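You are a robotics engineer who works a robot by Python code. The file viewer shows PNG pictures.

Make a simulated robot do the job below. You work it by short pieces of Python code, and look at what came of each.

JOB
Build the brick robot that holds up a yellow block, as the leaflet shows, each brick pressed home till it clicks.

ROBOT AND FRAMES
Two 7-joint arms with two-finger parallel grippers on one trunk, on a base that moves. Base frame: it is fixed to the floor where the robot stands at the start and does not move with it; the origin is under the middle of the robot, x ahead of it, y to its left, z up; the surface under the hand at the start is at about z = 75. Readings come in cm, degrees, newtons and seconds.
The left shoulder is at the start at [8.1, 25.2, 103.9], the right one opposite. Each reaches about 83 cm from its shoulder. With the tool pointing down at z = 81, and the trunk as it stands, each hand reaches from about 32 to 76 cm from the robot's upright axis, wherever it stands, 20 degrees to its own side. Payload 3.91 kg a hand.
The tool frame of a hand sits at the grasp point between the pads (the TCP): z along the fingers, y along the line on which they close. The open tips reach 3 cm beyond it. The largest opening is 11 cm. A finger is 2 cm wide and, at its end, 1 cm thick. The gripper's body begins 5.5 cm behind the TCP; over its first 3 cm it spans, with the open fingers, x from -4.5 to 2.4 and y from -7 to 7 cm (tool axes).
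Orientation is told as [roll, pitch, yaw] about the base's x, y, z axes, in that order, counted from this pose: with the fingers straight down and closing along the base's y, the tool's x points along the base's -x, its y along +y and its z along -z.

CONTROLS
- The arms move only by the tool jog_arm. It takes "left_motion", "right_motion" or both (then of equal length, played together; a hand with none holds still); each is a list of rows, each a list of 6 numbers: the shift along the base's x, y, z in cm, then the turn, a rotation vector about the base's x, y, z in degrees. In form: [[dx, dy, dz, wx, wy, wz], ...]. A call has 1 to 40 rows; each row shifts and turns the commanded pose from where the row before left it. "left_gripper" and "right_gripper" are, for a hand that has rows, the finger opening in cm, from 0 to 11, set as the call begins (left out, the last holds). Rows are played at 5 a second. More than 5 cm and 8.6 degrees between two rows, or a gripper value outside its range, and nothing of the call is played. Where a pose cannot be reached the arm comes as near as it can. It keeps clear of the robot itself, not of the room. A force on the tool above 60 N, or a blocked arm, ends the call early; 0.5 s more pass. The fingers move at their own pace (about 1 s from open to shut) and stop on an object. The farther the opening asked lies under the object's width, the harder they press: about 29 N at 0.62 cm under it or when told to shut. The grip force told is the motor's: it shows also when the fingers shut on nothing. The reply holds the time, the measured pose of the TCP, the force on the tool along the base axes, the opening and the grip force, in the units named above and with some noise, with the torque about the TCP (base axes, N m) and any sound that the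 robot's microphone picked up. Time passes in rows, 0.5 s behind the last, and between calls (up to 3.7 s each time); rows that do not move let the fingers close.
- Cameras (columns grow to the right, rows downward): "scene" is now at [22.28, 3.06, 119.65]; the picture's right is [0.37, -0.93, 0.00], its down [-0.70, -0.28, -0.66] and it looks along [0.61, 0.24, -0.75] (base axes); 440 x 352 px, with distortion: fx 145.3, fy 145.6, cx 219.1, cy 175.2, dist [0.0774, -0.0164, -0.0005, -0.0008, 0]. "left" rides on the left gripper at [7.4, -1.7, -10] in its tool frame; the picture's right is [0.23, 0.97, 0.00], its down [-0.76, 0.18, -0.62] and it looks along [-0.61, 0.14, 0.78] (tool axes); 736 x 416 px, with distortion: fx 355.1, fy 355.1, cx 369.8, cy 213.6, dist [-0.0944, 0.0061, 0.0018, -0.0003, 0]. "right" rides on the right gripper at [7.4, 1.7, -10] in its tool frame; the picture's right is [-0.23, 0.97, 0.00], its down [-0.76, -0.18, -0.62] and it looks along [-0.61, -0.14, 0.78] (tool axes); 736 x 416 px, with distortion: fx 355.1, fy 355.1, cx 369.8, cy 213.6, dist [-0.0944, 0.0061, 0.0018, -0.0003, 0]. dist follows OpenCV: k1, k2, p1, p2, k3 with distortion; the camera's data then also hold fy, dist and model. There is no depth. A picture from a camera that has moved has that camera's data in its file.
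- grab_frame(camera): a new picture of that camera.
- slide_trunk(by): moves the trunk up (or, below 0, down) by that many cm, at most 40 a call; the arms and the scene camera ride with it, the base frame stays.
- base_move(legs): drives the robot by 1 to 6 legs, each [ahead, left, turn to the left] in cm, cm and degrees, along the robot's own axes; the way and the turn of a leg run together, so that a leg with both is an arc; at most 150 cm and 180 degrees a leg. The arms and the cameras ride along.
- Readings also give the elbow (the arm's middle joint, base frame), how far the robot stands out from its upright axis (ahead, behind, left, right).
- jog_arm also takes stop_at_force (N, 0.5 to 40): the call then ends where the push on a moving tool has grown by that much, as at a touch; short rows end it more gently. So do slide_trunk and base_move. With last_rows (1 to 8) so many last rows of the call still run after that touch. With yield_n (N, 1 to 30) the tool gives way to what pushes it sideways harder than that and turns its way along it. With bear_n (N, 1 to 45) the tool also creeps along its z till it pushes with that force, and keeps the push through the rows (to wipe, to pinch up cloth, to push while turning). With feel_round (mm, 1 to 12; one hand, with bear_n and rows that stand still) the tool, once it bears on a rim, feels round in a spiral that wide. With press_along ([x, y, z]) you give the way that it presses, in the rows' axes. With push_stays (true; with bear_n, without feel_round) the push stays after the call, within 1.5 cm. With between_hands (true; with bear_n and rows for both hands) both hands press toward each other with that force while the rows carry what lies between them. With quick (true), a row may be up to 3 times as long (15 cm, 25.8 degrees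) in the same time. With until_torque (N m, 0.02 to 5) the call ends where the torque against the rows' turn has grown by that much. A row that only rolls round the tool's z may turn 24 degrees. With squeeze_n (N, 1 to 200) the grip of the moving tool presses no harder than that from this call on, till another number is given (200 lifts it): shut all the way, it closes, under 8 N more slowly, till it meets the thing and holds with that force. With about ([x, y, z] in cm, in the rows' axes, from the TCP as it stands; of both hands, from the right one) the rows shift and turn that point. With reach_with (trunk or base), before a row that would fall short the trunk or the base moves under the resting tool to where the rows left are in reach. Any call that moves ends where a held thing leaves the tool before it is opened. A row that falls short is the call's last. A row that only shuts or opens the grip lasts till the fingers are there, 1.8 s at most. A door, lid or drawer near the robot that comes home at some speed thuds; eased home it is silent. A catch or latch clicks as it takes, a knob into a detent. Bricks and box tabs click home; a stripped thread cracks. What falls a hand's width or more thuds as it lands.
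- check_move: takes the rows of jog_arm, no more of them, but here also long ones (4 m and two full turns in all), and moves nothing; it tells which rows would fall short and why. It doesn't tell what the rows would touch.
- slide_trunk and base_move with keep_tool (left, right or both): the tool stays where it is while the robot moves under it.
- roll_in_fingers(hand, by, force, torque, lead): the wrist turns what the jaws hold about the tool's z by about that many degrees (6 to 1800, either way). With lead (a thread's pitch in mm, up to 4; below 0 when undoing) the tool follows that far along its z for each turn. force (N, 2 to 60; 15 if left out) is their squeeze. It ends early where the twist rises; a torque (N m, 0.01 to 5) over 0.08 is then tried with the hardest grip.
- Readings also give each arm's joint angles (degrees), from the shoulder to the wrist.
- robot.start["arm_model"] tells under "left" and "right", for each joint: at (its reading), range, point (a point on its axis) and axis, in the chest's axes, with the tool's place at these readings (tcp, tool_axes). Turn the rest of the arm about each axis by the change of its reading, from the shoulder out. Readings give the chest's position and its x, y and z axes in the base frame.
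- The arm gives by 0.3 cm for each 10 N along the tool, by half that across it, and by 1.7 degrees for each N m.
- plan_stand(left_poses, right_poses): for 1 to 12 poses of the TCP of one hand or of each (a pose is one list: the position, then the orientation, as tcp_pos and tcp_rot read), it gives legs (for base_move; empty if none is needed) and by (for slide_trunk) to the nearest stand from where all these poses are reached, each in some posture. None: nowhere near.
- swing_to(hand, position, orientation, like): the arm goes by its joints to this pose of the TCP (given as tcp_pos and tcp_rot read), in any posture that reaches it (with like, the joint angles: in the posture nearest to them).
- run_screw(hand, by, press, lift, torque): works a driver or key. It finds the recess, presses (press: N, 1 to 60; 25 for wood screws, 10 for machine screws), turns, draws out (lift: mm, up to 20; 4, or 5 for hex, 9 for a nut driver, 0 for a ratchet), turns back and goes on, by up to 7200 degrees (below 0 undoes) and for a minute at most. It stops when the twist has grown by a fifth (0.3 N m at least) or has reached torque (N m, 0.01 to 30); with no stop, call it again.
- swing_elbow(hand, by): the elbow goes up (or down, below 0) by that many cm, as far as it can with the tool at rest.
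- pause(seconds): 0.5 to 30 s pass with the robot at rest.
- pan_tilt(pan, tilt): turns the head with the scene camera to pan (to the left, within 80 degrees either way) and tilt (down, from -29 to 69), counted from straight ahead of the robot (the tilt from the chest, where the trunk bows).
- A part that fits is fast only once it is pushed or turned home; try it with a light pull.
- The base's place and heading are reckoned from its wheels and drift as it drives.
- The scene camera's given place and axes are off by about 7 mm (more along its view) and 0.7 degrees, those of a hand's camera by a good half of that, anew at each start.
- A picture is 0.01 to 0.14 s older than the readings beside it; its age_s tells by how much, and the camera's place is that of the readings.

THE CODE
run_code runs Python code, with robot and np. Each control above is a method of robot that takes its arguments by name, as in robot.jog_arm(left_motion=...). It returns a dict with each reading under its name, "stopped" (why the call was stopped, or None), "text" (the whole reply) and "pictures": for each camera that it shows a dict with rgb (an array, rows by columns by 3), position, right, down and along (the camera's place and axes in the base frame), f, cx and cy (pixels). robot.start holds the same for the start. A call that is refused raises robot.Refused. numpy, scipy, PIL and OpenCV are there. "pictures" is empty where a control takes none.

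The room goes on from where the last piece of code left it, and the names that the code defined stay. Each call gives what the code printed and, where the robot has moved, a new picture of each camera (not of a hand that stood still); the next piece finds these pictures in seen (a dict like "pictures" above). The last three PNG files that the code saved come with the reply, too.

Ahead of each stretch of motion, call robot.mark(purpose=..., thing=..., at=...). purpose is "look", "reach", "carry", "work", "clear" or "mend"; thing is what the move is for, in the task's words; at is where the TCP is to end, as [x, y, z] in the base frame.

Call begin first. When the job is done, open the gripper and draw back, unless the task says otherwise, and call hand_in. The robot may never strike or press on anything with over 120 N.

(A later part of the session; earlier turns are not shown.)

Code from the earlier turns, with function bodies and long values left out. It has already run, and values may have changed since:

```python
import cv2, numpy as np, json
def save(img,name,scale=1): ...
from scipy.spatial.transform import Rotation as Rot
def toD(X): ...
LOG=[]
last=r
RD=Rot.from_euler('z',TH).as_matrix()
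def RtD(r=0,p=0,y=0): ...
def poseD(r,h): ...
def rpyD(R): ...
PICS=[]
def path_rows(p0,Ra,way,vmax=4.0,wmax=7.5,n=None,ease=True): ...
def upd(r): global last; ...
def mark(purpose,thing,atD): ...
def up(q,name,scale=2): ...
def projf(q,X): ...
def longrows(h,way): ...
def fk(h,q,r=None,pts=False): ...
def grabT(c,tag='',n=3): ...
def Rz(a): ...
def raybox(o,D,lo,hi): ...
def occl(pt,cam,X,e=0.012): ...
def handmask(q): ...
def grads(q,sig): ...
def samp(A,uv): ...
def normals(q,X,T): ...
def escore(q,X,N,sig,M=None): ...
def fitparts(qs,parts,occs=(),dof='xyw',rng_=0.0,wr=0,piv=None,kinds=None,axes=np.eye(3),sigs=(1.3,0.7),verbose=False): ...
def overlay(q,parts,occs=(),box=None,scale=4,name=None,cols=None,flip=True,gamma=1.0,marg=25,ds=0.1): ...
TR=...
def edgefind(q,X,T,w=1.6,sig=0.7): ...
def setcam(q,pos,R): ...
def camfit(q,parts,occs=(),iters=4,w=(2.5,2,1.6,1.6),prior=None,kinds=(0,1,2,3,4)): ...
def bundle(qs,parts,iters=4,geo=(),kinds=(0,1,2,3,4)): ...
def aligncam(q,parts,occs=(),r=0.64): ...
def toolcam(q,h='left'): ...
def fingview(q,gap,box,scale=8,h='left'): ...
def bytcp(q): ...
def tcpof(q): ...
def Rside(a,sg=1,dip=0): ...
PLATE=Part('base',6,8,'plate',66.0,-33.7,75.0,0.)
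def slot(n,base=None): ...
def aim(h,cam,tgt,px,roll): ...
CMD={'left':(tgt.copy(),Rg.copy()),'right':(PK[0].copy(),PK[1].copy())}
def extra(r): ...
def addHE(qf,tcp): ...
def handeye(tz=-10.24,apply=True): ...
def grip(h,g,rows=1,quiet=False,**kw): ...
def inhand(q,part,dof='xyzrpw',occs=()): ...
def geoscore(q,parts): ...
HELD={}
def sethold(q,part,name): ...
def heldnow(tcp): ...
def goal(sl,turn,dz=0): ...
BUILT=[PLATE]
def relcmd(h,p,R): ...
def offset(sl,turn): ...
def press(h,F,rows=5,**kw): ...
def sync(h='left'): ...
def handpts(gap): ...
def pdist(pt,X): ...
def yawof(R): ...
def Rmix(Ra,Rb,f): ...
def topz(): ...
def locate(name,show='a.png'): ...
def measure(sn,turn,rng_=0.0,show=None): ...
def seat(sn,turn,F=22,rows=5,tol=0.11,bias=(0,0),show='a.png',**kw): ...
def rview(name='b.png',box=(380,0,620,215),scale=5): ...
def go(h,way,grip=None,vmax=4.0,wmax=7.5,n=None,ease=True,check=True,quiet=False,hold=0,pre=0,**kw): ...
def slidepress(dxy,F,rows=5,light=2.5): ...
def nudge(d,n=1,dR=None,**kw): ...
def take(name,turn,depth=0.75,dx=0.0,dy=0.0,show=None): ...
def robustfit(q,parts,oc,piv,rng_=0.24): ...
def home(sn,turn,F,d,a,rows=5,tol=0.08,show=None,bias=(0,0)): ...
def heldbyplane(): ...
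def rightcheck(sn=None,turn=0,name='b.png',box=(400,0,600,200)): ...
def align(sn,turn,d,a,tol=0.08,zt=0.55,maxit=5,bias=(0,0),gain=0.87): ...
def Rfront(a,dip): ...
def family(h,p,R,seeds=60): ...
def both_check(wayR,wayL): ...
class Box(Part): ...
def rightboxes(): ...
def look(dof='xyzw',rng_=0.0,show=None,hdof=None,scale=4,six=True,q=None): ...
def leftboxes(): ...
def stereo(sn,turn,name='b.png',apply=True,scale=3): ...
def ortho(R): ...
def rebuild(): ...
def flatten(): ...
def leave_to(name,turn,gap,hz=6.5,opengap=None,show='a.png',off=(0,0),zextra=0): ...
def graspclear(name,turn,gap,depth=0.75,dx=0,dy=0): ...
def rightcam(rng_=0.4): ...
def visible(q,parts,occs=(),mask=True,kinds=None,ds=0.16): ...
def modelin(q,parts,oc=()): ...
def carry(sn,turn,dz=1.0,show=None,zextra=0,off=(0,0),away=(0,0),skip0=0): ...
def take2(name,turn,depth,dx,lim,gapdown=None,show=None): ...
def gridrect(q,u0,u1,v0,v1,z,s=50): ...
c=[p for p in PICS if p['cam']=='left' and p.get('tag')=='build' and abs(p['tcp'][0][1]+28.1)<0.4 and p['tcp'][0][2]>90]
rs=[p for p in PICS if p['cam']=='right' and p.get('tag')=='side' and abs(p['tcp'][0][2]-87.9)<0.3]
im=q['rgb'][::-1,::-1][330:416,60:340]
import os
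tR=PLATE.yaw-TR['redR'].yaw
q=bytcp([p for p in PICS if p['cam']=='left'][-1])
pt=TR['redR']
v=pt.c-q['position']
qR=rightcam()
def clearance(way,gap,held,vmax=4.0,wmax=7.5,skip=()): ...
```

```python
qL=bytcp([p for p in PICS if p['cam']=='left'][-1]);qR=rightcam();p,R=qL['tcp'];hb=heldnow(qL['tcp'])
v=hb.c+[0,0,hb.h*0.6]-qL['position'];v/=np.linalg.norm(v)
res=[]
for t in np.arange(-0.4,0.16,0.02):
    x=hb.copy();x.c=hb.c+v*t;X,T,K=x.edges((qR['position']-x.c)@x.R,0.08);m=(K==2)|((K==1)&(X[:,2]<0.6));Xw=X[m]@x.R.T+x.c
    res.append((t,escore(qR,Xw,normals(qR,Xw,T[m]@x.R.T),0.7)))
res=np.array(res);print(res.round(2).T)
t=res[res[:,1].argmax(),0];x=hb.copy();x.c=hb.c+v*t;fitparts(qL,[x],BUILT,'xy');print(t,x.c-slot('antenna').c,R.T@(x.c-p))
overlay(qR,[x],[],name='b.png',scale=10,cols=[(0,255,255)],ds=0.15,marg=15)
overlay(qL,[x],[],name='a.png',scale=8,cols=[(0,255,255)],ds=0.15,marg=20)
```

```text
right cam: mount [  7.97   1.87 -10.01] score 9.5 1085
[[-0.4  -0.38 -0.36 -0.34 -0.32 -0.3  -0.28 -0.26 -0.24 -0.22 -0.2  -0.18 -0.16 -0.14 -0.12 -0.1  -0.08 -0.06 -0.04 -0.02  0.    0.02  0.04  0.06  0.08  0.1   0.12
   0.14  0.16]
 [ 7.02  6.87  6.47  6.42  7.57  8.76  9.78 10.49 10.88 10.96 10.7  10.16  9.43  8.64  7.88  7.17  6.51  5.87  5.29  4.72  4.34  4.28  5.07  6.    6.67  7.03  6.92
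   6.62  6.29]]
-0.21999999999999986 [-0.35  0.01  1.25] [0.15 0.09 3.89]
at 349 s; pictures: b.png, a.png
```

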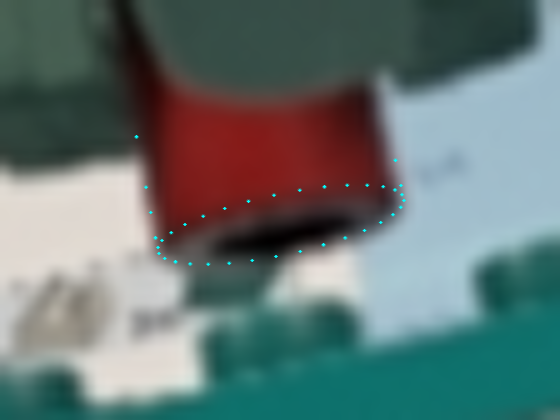

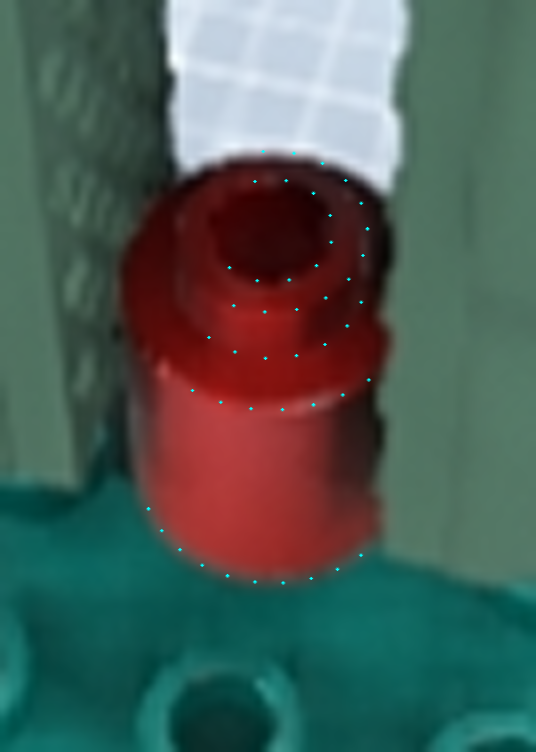

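```python
x.c=x.c+v*0.02
HELD['o']=R.T@(x.c-p);d,a=offset(slot('antenna'),0)
h,d,a=home('antenna',0,9,d,a,rows=6,tol=0.06,show='a.png')
print(h)
qR=rightcam();overlay(qR,BUILT+[slot('antenna')],leftboxes(),name='b.png',scale=4,ds=0.2)
```

```text
brick - slot: [-0.34  0.01  1.24] turn [ 0.11 -0.08  0.42]
  model [ 67.01 -34.66  74.92] top moved [-0.04  0.01  0.01] rpy [ 0.02 -0.02  1.7 ] 6-4 [-0. -0.  0.] score 9.2 2595 | right F [-0.05  0.67 -0.4 ]
  brick - slot: [-0.04 -0.09  0.48] turn [0.18 0.02 0.39]
   asked [ 0.3  -0.01 -0.69] [0. 0. 0.] got [ 0.3  -0.1  -0.76]
  model [ 66.95 -34.55  74.94] top moved [-0.04  0.12  0.02] rpy [-0.04  0.06  1.68] 6-4 [ 0.01  0.   -0.01] score 9.2 2577 | right F [ 0.41 -0.06  0.9 ]
  brick - slot: [0.01 0.01 0.5 ] turn [ 0.14 -0.06  0.42]
   asked [0.03 0.07 0.  ] [0. 0. 0.] got [0.05 0.1  0.01]
t=351.9 press 9: moved [-0.01  0.01 -0.01] at [ 67.89 -33.77  94.05] rpy [-0.1  0.   2.1] F(D)[1.15 0.18 9.7 ] mean [-0.12, 0.48, 8.15] T(D)[ 0.01  0.05 -0.02] gap 1.45 stop=None
  model [ 66.98 -34.54  74.93] top moved [ 0.01 -0.   -0.01] rpy [ 0.01 -0.05  1.67] 6-4 [-0.01 -0.    0.01] score 9.1 2579 | right F [ 0.15  0.37 -0.4 ]
  brick - slot: [0.01 0.02 0.49] turn [-0.   -0.15  0.43]
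None
  right cam: mount [  8.     1.98 -10.02] score 9.6 1087
at 352 s; pictures: scene, left, a.png, b.png
```

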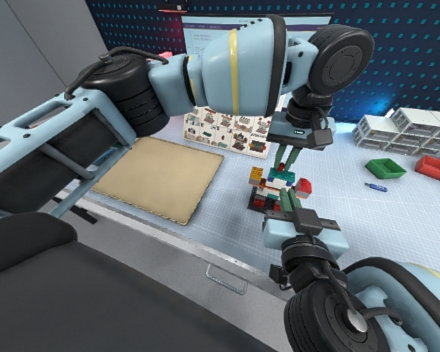

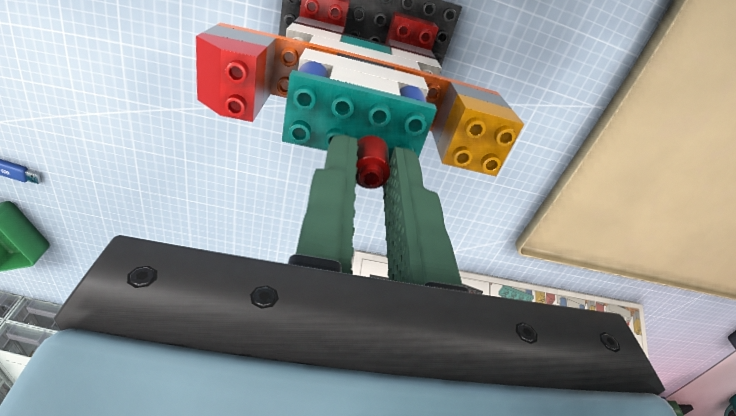

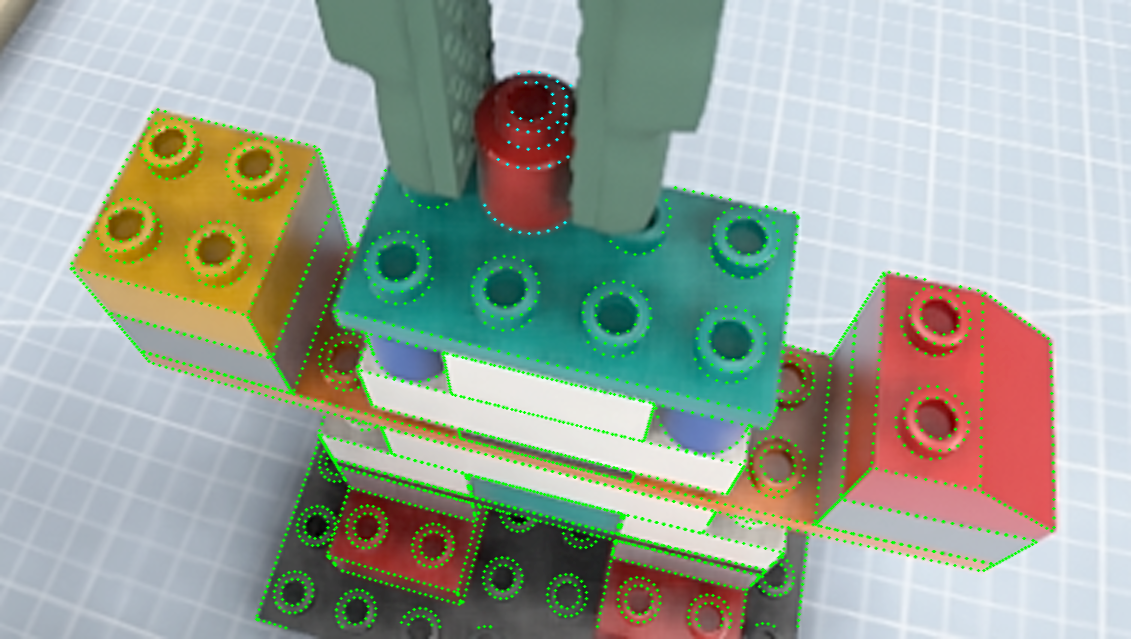

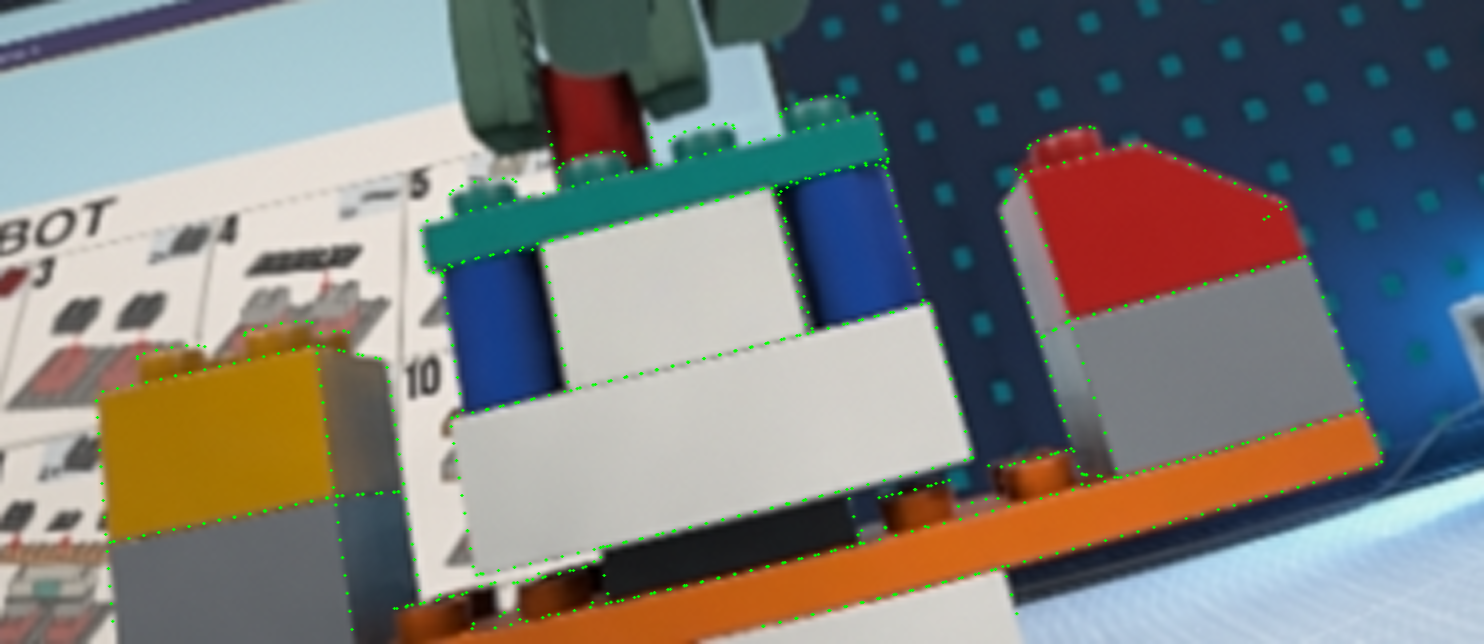

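```python
qL=bytcp([p for p in PICS if p['cam']=='left'][-1]);p,R=qL['tcp'];hb=heldnow(qL['tcp'])
v=hb.c+[0,0,hb.h*0.6]-qL['position'];v/=np.linalg.norm(v)
HELD['o']=R.T@(hb.c+v*(0.08/-v[2])-p);d,a=offset(slot('antenna'),0)
z0=poseD(last,'left')[0]
rows=[list(RD@np.array([-0.045,-0.022,0]))+[0,0,0]]*2+[[0.]*6]*4
r=upd(robot.jog_arm(left_motion=rows,bear_n=9));extra(r);p,R=poseD(r,'left');print(p-z0,toD(r['left_ft_force'])[0],toD(r['left_torque'])[0],r['stopped']);sync();HELD['F']=9
d,a=measure('antenna',0,show='a.png');print(r.get('heard'))
```

```text
brick - slot: [0.05 0.03 0.41] turn [-0.   -0.15  0.43]
[-0.05 -0.18 -0.37] [0.45 0.57 2.2 ] [ 0.01 -0.03 -0.02] None
  model [ 66.95 -34.68  74.91] top moved [-0.   -0.13 -0.02] rpy [-0.03  0.05  1.78] 6-4 [ 0.01  0.   -0.01] score 9.3 2596 | right F [-0.61  0.35 -0.2 ]
  brick - slot: [ 0.01 -0.01  0.07] turn [ 0.13 -0.14  0.32]
None
at 354 s; pictures: scene, left, a.png
```

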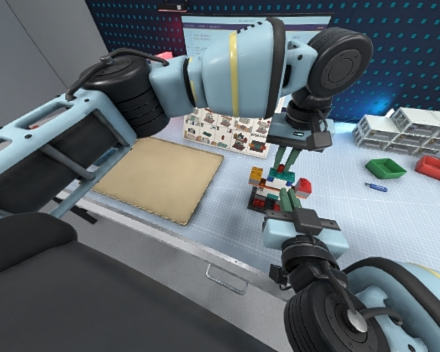

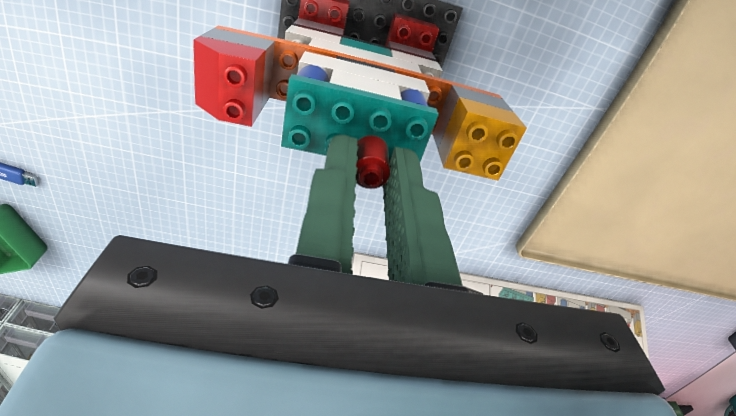

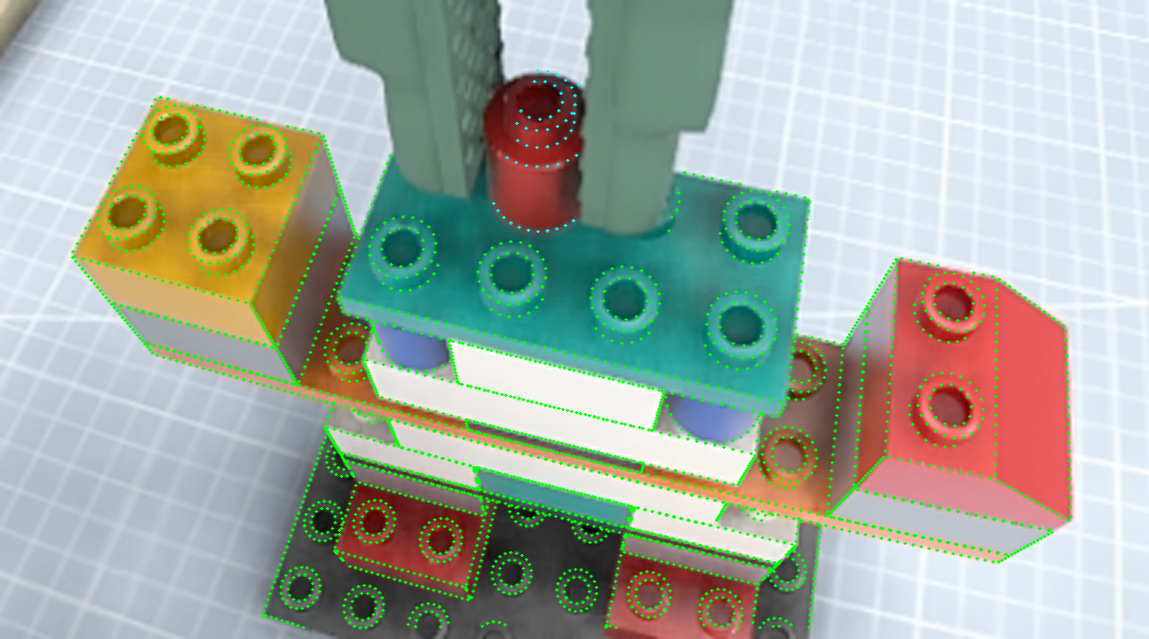

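```python
r=press('left',8,4);HELD['F']=8
d,a=measure('antenna',0);print(r.get('heard'))
```

```text
t=354.5 press 8: moved [-0.04 -0.04  0.01] at [ 67.8  -33.99  93.69] rpy [-0.1  0.   2.1] F(D)[1.36 0.96 8.6 ] mean [0.33, 0.9, 5.9] T(D)[-0.02  0.01  0.02] gap 1.45 stop=None
  >> heard: click
  model [ 66.95 -34.73  74.99] top moved [-0.02 -0.04  0.08] rpy [-0.06 -0.02  1.76] 6-4 [-0.  0.  0.] score 9.2 2599 | right F [0.5  0.44 0.8 ]
  brick - slot: [ 0.01 -0.   -0.01] turn [ 0.07 -0.18  0.34]
click
at 355 s; pictures: scene
```

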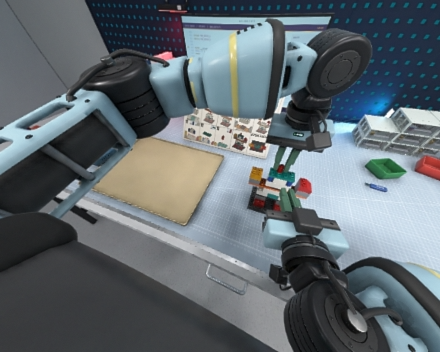

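```python
BUILT.append(slot('antenna'));flatten()
import os;print(os.getcwd())
from PIL import Image
for s_,t_ in(('lf1.png','a.png'),('lf2.png','b.png'),('lf3.png','c.png')):
    im=np.array(Image.open(s_).convert('RGB'));print(im.shape);save(im,t_)
```

```text
/workdir/runs/start0
(832, 1472, 3)
(832, 1472, 3)
(832, 1472, 3)
at 355 s; pictures: a.png, b.png, c.png
```

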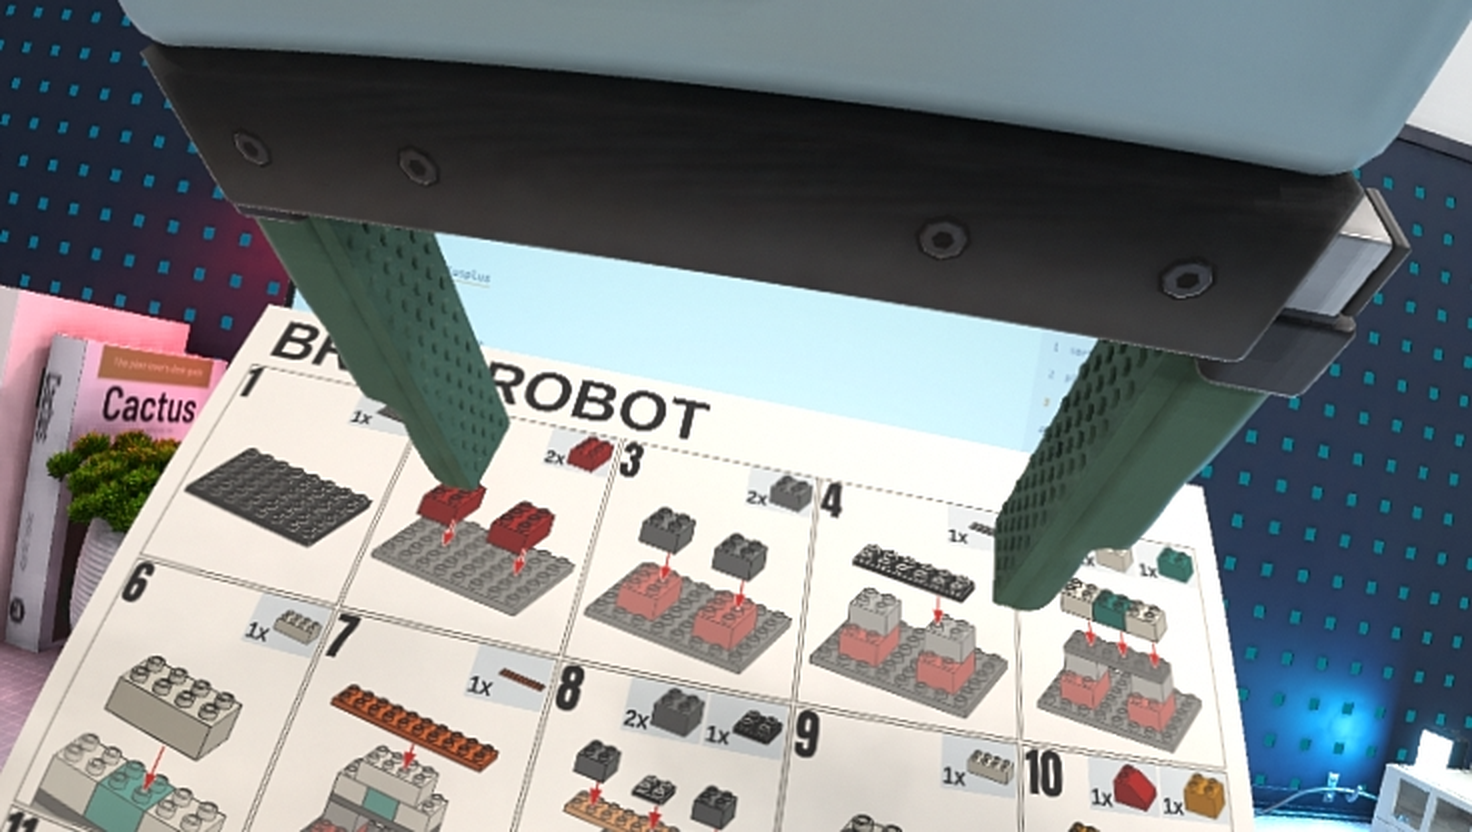

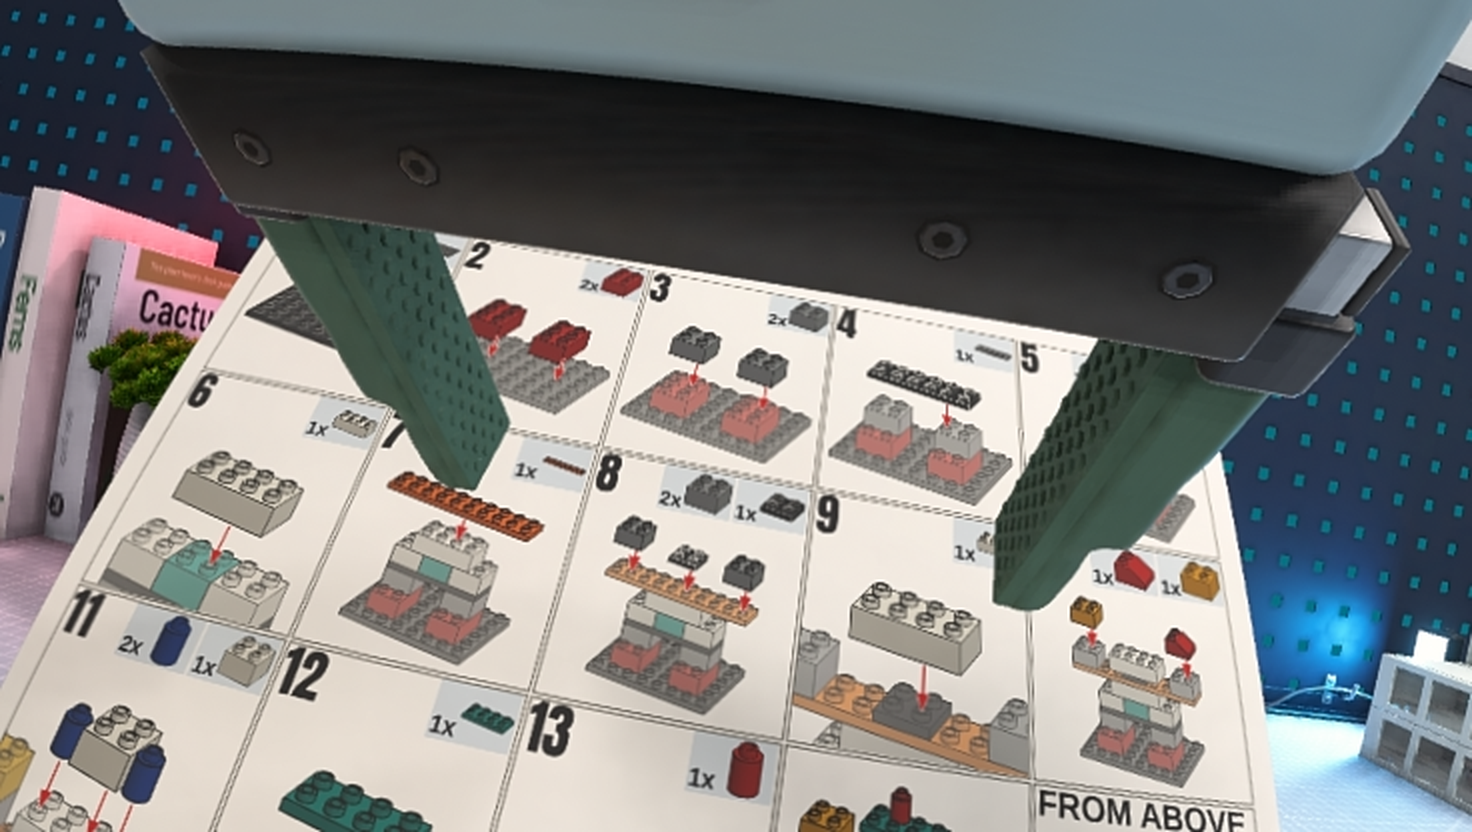

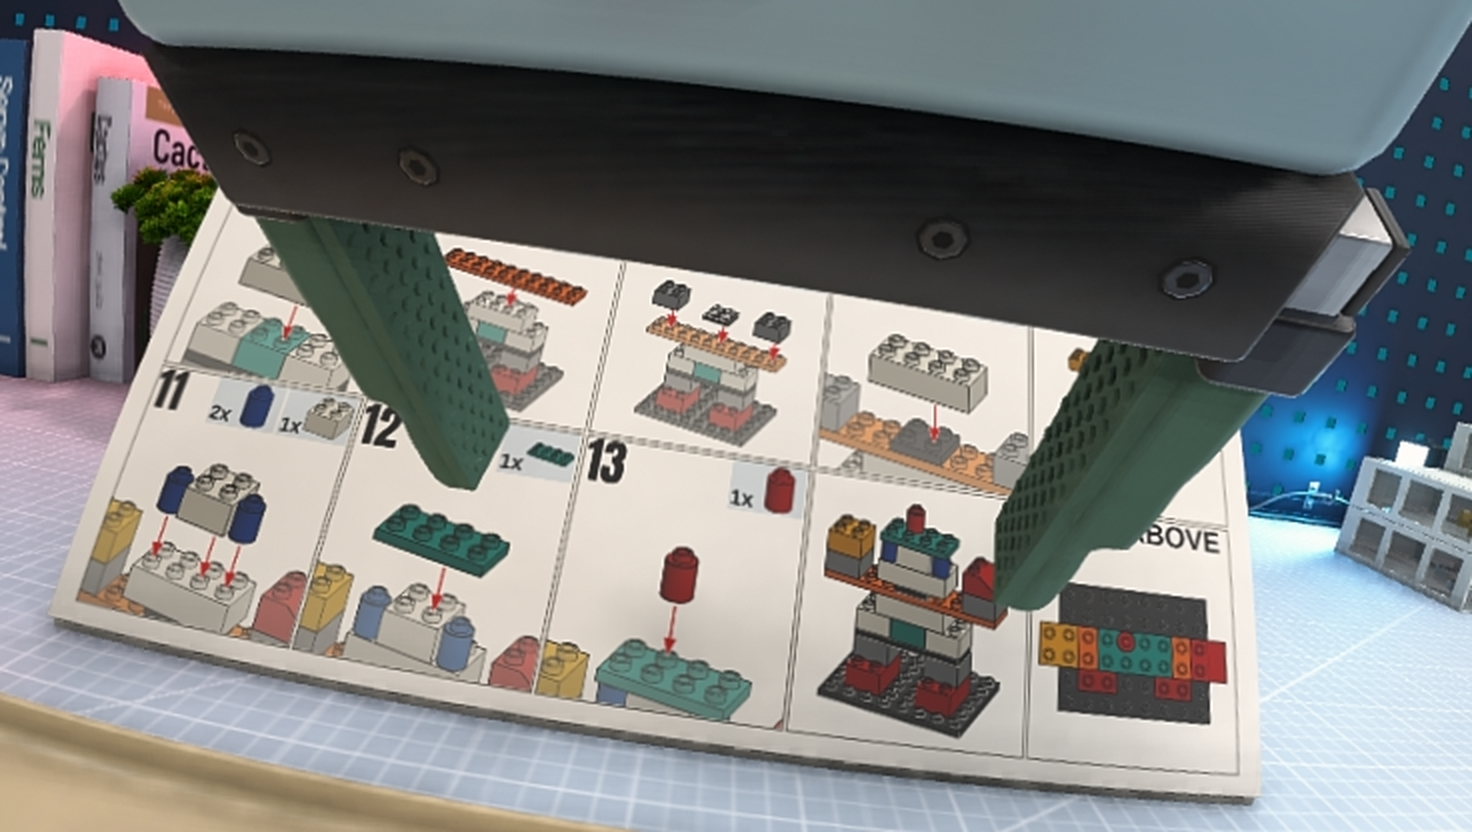

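```python
sync('left');sync('right');pL,RL=CMD['left'];pR,RR_=CMD['right']
RLe=RtD(0,0,-45);endL=np.array([63.,-17.,98.])
wayL=[(pL+[0,0,3.2],RL),(pL+[-0.5,3.5,5.5],Rmix(RL,RLe,0.12)),(endL,RLe)]
CMD['left']=(pL-[0,0,0.4],RL)
print(clearance(wayL,5.5,False).round(1))
print(robot.check_move(left_motion=longrows('left',wayL))['text'])
for end,a_,dip in(((57,-52,92),25,45),((55,-52,92),30,55),((57,-50,92),12,40),((54,-50,91),30,60)):
    wayR=[(np.array(end,float),Rfront(a_,dip))]
    rows=path_rows(pR,RR_,wayR)
    print(end,a_,dip,len(rows),robot.check_move(right_motion=rows)['text'])
```

```text
[1.  2.3 3.5 4.3 5.6 7.2 7.5 8.4 9.3]
every row is in reach
(57, -52, 92) 25 45 6 right hand would fall short: row 1, 2, 3, 4, 5, 6 (row 1: joint 4 at its end (1 is at the shoulder); short by 1.5 cm and 3.0 degrees; the last pose is in reach with the trunk moved by 10.0 cm; with reach_with the robot looks for a place from which the rows are in reach)
(55, -52, 92) 30 55 8 right hand would fall short: row 1, 2, 3, 4, 5, 6, 7, 8 (row 1: joint 4 at its end (1 is at the shoulder); short by 1.0 cm and 3.0 degrees; the last pose is in reach with the trunk moved by 10.0 cm; with reach_with the robot looks for a place from which the rows are in reach)
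(57, -50, 92) 12 40 5 right hand would fall short: row 1, 2, 3, 4, 5 (row 1: joint 4 at its end (1 is at the shoulder); short by 1.6 cm and 3.0 degrees; the last pose is in reach with the trunk moved by 15.0 cm; with reach_with the robot looks for a place from which the rows are in reach)
(54, -50, 91) 30 60 9 right hand would fall short: row 1, 2, 3, 4, 5, 6, 7, 8, 9 (row 1: joint 4 at its end (1 is at the shoulder); short by 0.7 cm and 2.0 degrees; the last pose is in reach with the trunk moved by 10.0 cm; with reach_with the robot looks for a place from which the rows are in reach)
at 355 s; pictures: scene
```

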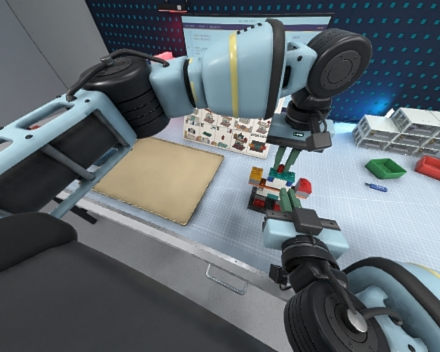

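```python
amr=robot.start['arm_model']['right'];print(np.array(amr['range']).round(0).tolist(),last['right_joint angles'])
Lw=np.linalg.norm(np.array(amr['point'][5])-np.array(amr['tcp']));print(Lw,np.linalg.norm(np.array(amr['point'][6])-np.array(amr['tcp'])))
W=pR-RR_[:,2]*Lw
for a_,dip,dw in((-20,12,(1.5,0,0)),(-25,12,(2,0,0)),(-20,5,(2,0,1)),(-15,15,(3,-3,0))):
    Re=Rfront(a_,dip);end=W+dw+Re[:,2]*Lw
    wayR=[(W+np.array(dw)*0.6+Rmix(RR_,Re,0.35)[:,2]*Lw,Rmix(RR_,Re,0.35)),(end,Re)]
    rows=path_rows(pR,RR_,wayR)
    print(end,a_,dip,len(rows),robot.check_move(right_motion=rows)['text'])
```

```text
[[-66.0, 170.0], [-23.0, 147.0], [-147.0, 147.0], [2.0, 144.0], [-164.0, 164.0], [-115.0, 115.0], [-172.0, 172.0]] [99.1, 24.9, -91.9, 143.1, -13.4, -106.4, 82.7]
19.004036413351766 13.501407334052253
[ 58.7  -46.59  91.32] -20 12 6 every row is in reach
[ 58.58 -48.09  91.32] -25 12 6 every row is in reach
[ 59.52 -46.71  94.62] -20 5 6 every row is in reach
[ 60.47 -47.99  90.36] -15 15 5 every row is in reach
at 355 s; pictures: scene
```

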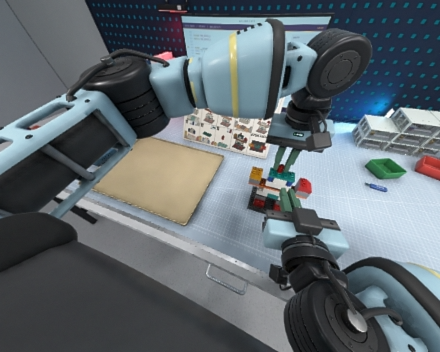

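```python
Re=Rfront(-32,8);dw=np.array([2,-1,1.]);endR=W+dw+Re[:,2]*Lw
wayR=[(W+dw*0.6+Rmix(RR_,Re,0.35)[:,2]*Lw,Rmix(RR_,Re,0.35)),(endR,Re)]
rowsL=path_rows(CMD['left'][0],RL,wayL,vmax=3.3);rowsR=path_rows(pR,RR_,wayR,n=len(rowsL))
t=robot.check_move(left_motion=rowsL,right_motion=rowsR)['text'];print(len(rowsL),endR,t)
# right fingers against the model along the way
p,R=pR.copy(),RR_.copy();m=[]
for r_ in np.array(rowsR):
    p=p+RD.T@r_[:3];R=Rot.from_rotvec(np.radians(RD.T@r_[3:])).as_matrix()@R;m.append(min(pdist(o,handpts(4.0)@R.T+p) for o in BUILT))
print(np.round(m,1))
assert 'every row is in reach' in t and min(m)>2
HELD.clear()
mark('clear','red round brick (antenna)',endL)
grip('left',5.0)
assert last['left_grip_force']<2
r=upd(robot.jog_arm(left_motion=rowsL,right_motion=rowsR,left_gripper=5.0,right_gripper=4.0));extra(r);sync('left');sync('right')
print(poseD(r,'left')[0],poseD(r,'right')[0],r['stopped'],r['left_ft_force'],r['right_ft_force'])
q=bytcp(grabT('left','final'));up(q,'a.png')
q2=grabT('right','final');up(q2,'b.png')
```

```text
10 [ 57.69 -51.21  93.63] every row is in reach
[4.1 3.8 3.3 3.5 3.7 4.  5.  6.4 7.6 8.4]
t=355.7 left grip-> gap 5.03 force 0.0 at [ 67.83 -33.98  93.69] rpy [0.  0.1 2.1] F(D)[ 0.02  0.32 -0.1 ] stop=None
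  >> the right forearm leant on something, up to 30 N
  >> stops so far: 1
  >> stopped in row 7 (right hand): the arm was blocked (forearm on something outside); the commanded pose is now the measured one
[ 66.27 -25.83  99.06] [ 59.42 -44.94  93.02] stopped in row 7 (right hand): the arm was blocked (forearm on something outside); the commanded pose is now the measured one [-0.1, 0.9, -0.2] [0.5, 0.0, -0.7]
at 358 s; pictures: scene, right, left, a.png, b.png
```

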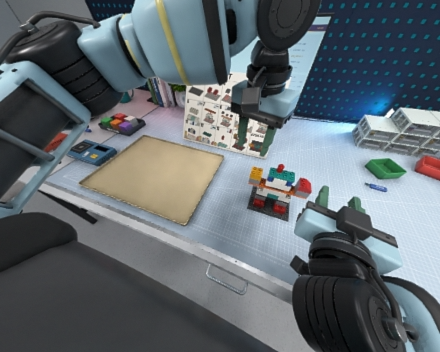

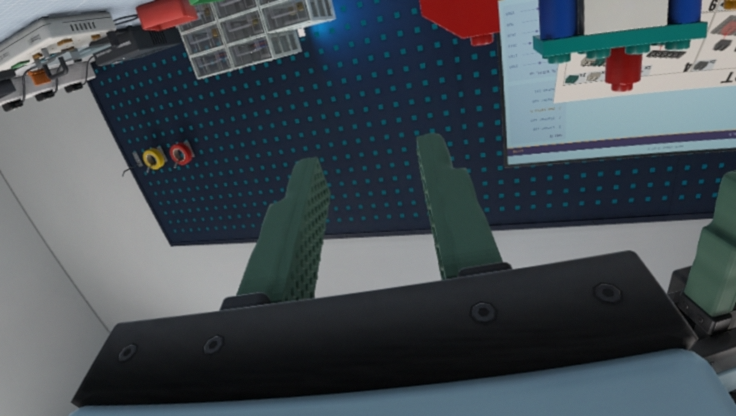

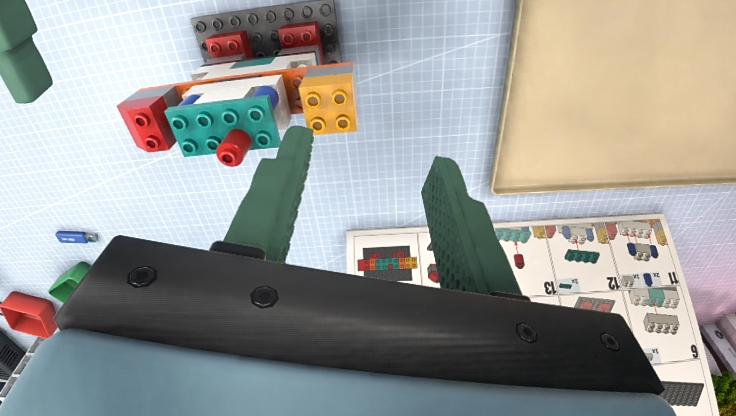

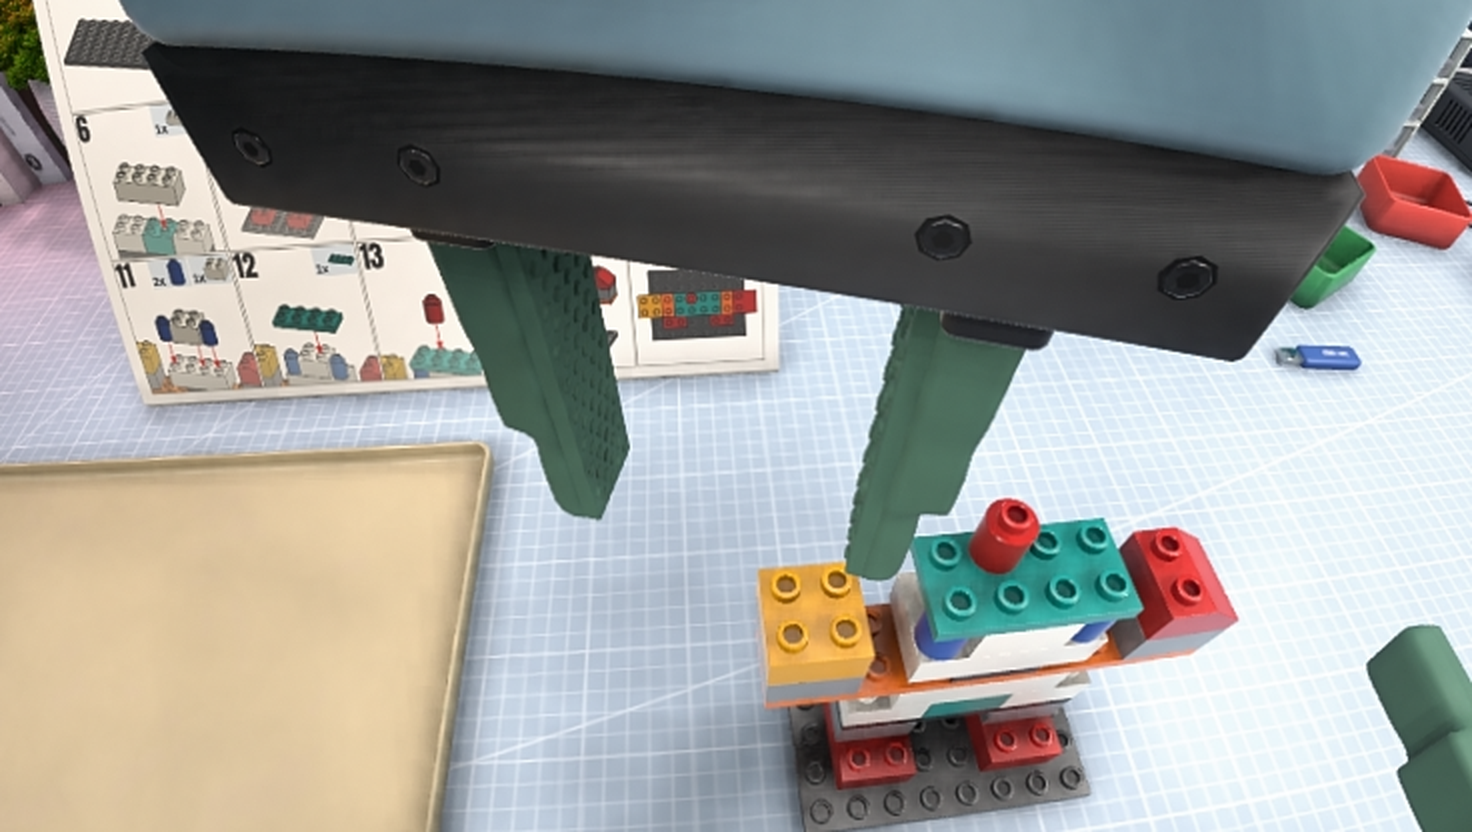

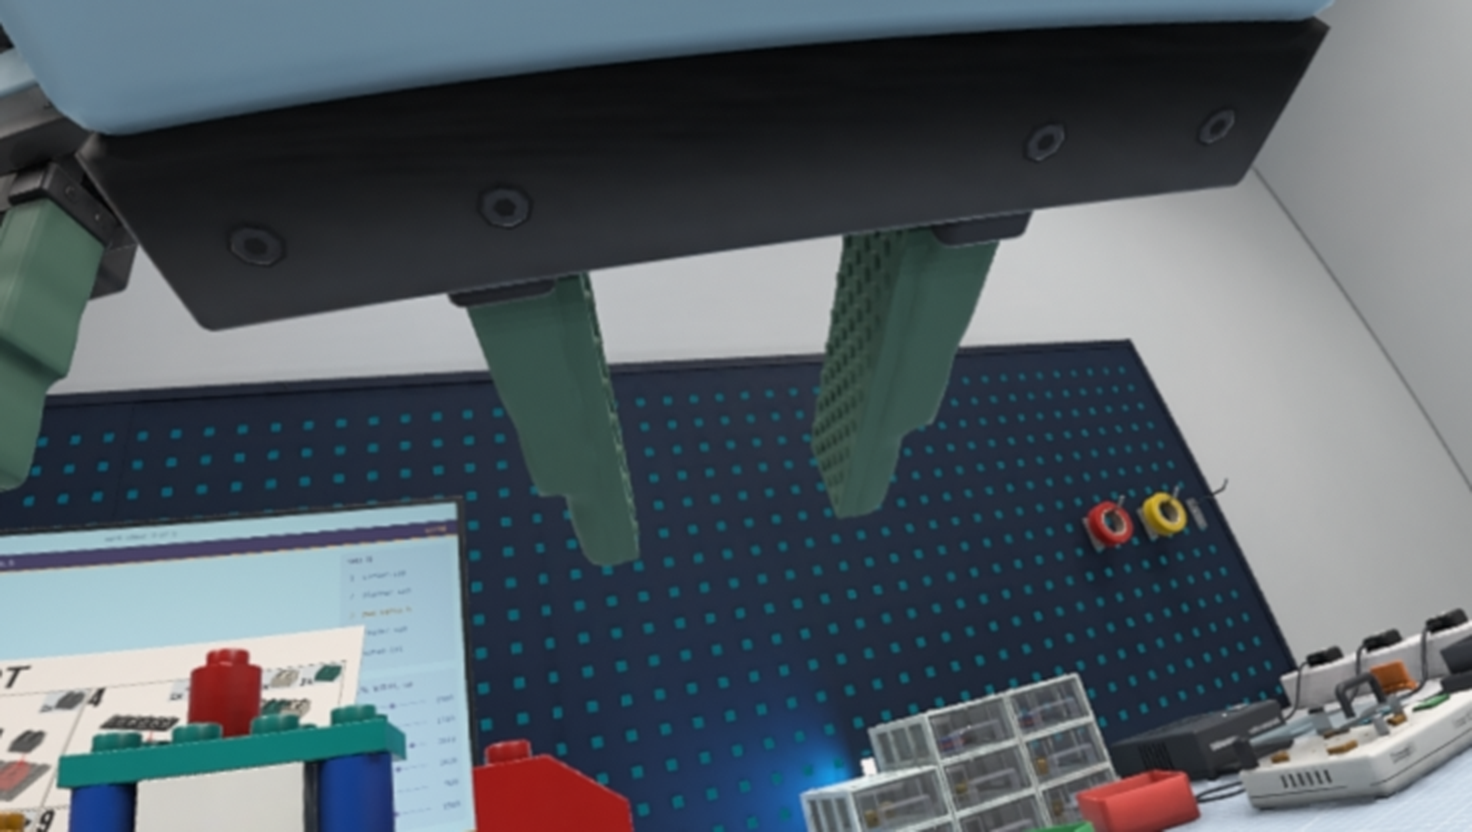

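```python
print(last['text'])
for r in LOG[-3:]: print(r['time'],'elbow D',toD(r['right_elbow'])[0],r['right_joint angles'])
print([(i,p['cam'],p.get('tag')) for i,p in enumerate(PICS) if p['cam']!='left'][:40])
```

```text
time: 357.5
left_tcp_pos: [71.12, 0.88, 99.06]
left_tcp_rot: [0.2, -0.1, 5.1]
left_ft_force: [-0.1, 0.9, -0.2]
left_torque: [-0.03, 0.01, -0.03]
left_finger_gap: 5.03
left_grip_force: 0.0
left_joint angles: [136.3, 20.2, -83.5, 89.2, 101.9, -101.0, 53.7]
left_elbow: [48.97, 21.54, 111.59]
right_tcp_pos: [71.93, -19.41, 93.02]
right_tcp_rot: [-3.2, -79.7, 14.3]
right_ft_force: [0.5, 0.0, -0.7]
right_torque: [0.01, -0.01, -0.04]
right_finger_gap: 3.99
right_grip_force: 0.1
right_joint angles: [76.0, 23.2, -68.7, 143.0, -33.7, -115.5, 59.0]
right_elbow: [66.93, -46.68, 81.3]
left joints allow a turn about the tool's z of: [220.0, -120.0]
right joints allow a turn about the tool's z of: [150.0, -230.0]
the right forearm leant on something, up to 30 N
trunk travel left (down, up): [-30.3, 21.1]
robot x, y, heading: [25.23, -24.86, 22.6]
stands out: [56.8, 31.5, 40.6, 43.3]
chest position: [31.21, -22.41, 105.28]
chest axes: [[0.7728, 0.3148, -0.5511], [-0.3774, 0.926, -0.0002], [0.5102, 0.2082, 0.8345]]
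head pan, tilt: [21.5, 48.8]
stops so far: 1
stopped in row 7 (right hand): the arm was blocked (forearm on something outside); the commanded pose is now the measured one
354.5 elbow D [ 50.81 -68.88  91.18] [99.1, 24.9, -91.9, 143.1, -13.4, -106.4, 82.7]
355.7 elbow D [ 50.81 -68.88  91.18] [99.1, 24.9, -91.9, 143.1, -13.4, -106.4, 82.7]
357.5 elbow D [ 44.57 -68.35  81.3 ] [76.0, 23.2, -68.7, 143.0, -33.7, -115.5, 59.0]
[(0, 'scene', 'stand'), (2, 'right', 'stand'), (3, 'scene', 'start'), (4, 'right', 'start'), (11, 'right', ''), (13, 'right', ''), (17, 'right', 'park'), (25, 'right', ''), (27, 'right', ''), (33, 'right', ''), (36, 'right', ''), (42, 'right', ''), (49, 'right', ''), (51, 'right', ''), (57, 'right', ''), (65, 'right', ''), (75, 'right', ''), (82, 'right', ''), (86, 'right', ''), (92, 'right', ''), (98, 'right', ''), (102, 'right', 'side'), (105, 'right', 'side'), (107, 'right', ''), (109, 'right', 'hold'), (110, 'right', 'hold'), (113, 'right', 'hold'), (114, 'right', 'side'), (117, 'right', 'side'), (121, 'right', 'side'), (124, 'right', 'side'), (126, 'right', ''), (128, 'right', 'side'), (131, 'right', 'side'), (143, 'right', 'side'), (149, 'right', 'side'), (150, 'right', 'hold'), (152, 'right', 'side'), (157, 'right', 'side'), (161, 'right', 'side')]
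at 358 s; pictures: none, as the robot has not moved
```

```python
T,Rt,PJ=fk('right',last['right_joint angles'],pts=True);print(PJ.round(1))
E=toD(last['right_elbow'])[0];pts=np.array([[E[0],E[1],74.9],[E[0]+8,E[1],74.9],[E[0]+8,E[1]+10,74.9],[E[0],E[1]+10,74.9]])
tiles=[]
for i,p in enumerate(PICS):
    try: uv=projf(p,pts);dep=(pts-p['position'])@p['along']
    except Exception as e: continue
    H,W_=p['rgb'].shape[:2];d_=pts-p['position'];ang=np.degrees(np.arccos(dep/np.linalg.norm(d_,axis=1)))
    if (ang[:2]<60).all() and (uv[:2,0]>0).all() and (uv[:2,0]<W_).all() and (uv[:2,1]>0).all() and (uv[:2,1]<H).all():
        hm=handmask(p)[int(uv[0,1]),int(uv[0,0])]
        print(i,p['cam'],p.get('tag'),uv[0].round(),hm)
        if not hm: tiles.append((i,uv))
for k,(i,uv) in enumerate(tiles[:3]):
    im=cv2.resize(PICS[i]['rgb'],None,fx=2,fy=2,interpolation=cv2.INTER_CUBIC);cv2.polylines(im,[(uv*2).astype(np.int32)],True,(255,0,0),1);save(im,'abc'[k]+'.png')
```

```text
[[ 22.3 -50.7 104.2]
 [ 22.3 -57.7 104.2]
 [ 28.5 -61.6  97.4]
 [ 44.6 -68.1  81.6]
 [ 45.1 -58.7  85.5]
 [ 41.1 -41.3  96.4]
 [ 46.4 -42.3  95.5]]
3 scene start [420. 213.] False
4 right start [134. 208.] False
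29 left build [126. 397.] True
39 left build [108. 353.] True
40 left build [ 99. 361.] True
41 left build [ 98. 364.] True
45 left build [118. 382.] True
46 left build [117. 386.] True
47 left build [115. 388.] True
48 left build [115. 388.] True
50 left build [115. 388.] True
52 left build [116. 385.] True
53 left build [116. 387.] True
54 left build [116. 386.] True
55 left build [113. 391.] True
56 left build [112. 392.] True
60 left build [117. 359.] True
61 left build [117. 359.] True
62 left build [114. 364.] True
63 left build [112. 363.] True
64 left build [109. 369.] True
68 left build [113. 336.] True
69 left build [109. 338.] True
70 left build [110. 338.] True
71 left build [108. 339.] True
72 left build [108. 338.] True
73 left build [109. 338.] True
74 left build [107. 342.] True
78 left build [123. 353.] True
79 left build [121. 356.] True
80 left build [121. 356.] True
81 left build [119. 355.] True
83 left build [119. 357.] True
84 left build [119. 356.] True
85 left build [117. 360.] True
89 left build [131. 367.] True
90 left build [127. 372.] True
91 left build [124. 374.] True
95 left build [127. 336.] True
96 left build [126. 340.] True
97 left build [122. 343.] True
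101 left build [135. 325.] True
103 left build [132. 326.] True
104 left build [129. 330.] True
112 left build [124. 285.] True
115 left build [120. 288.] True
116 left build [117. 291.] True
120 left build [146. 344.] True
122 left build [143. 348.] True
123 left build [141. 352.] True
130 left build [136. 321.] True
132 left build [133. 323.] True
133 left build [132. 322.] True
134 left build [132. 322.] True
135 left build [132. 322.] True
136 left build [133. 323.] True
137 left build [133. 324.] True
138 left build [133. 324.] True
139 left build [130. 327.] True
142 left build [140. 313.] True
144 left build [137. 318.] True
145 left build [136. 317.] True
146 left build [134. 320.] True
151 left build [140. 329.] True
153 left build [138. 331.] True
154 left build [138. 331.] True
155 left build [138. 330.] True
156 left build [135. 334.] True
160 left build [118. 264.] True
162 left build [112. 268.] True
164 left build [112. 268.] True
165 left build [110. 271.] True
172 left build [136. 285.] True
174 left build [135. 287.] True
175 left build [134. 287.] True
176 left build [133. 288.] True
177 left build [135. 287.] True
178 left build [131. 291.] True
180 left build [131. 291.] True
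183 left build [134. 297.] True
185 left build [132. 301.] True
186 left build [132. 299.] True
187 left build [128. 302.] True
193 left build [141. 310.] True
195 left build [139. 313.] True
196 left build [137. 314.] True
197 left build [137. 314.] True
198 left build [138. 314.] True
199 left build [136. 316.] True
at 358 s; pictures: a.png, b.png
```

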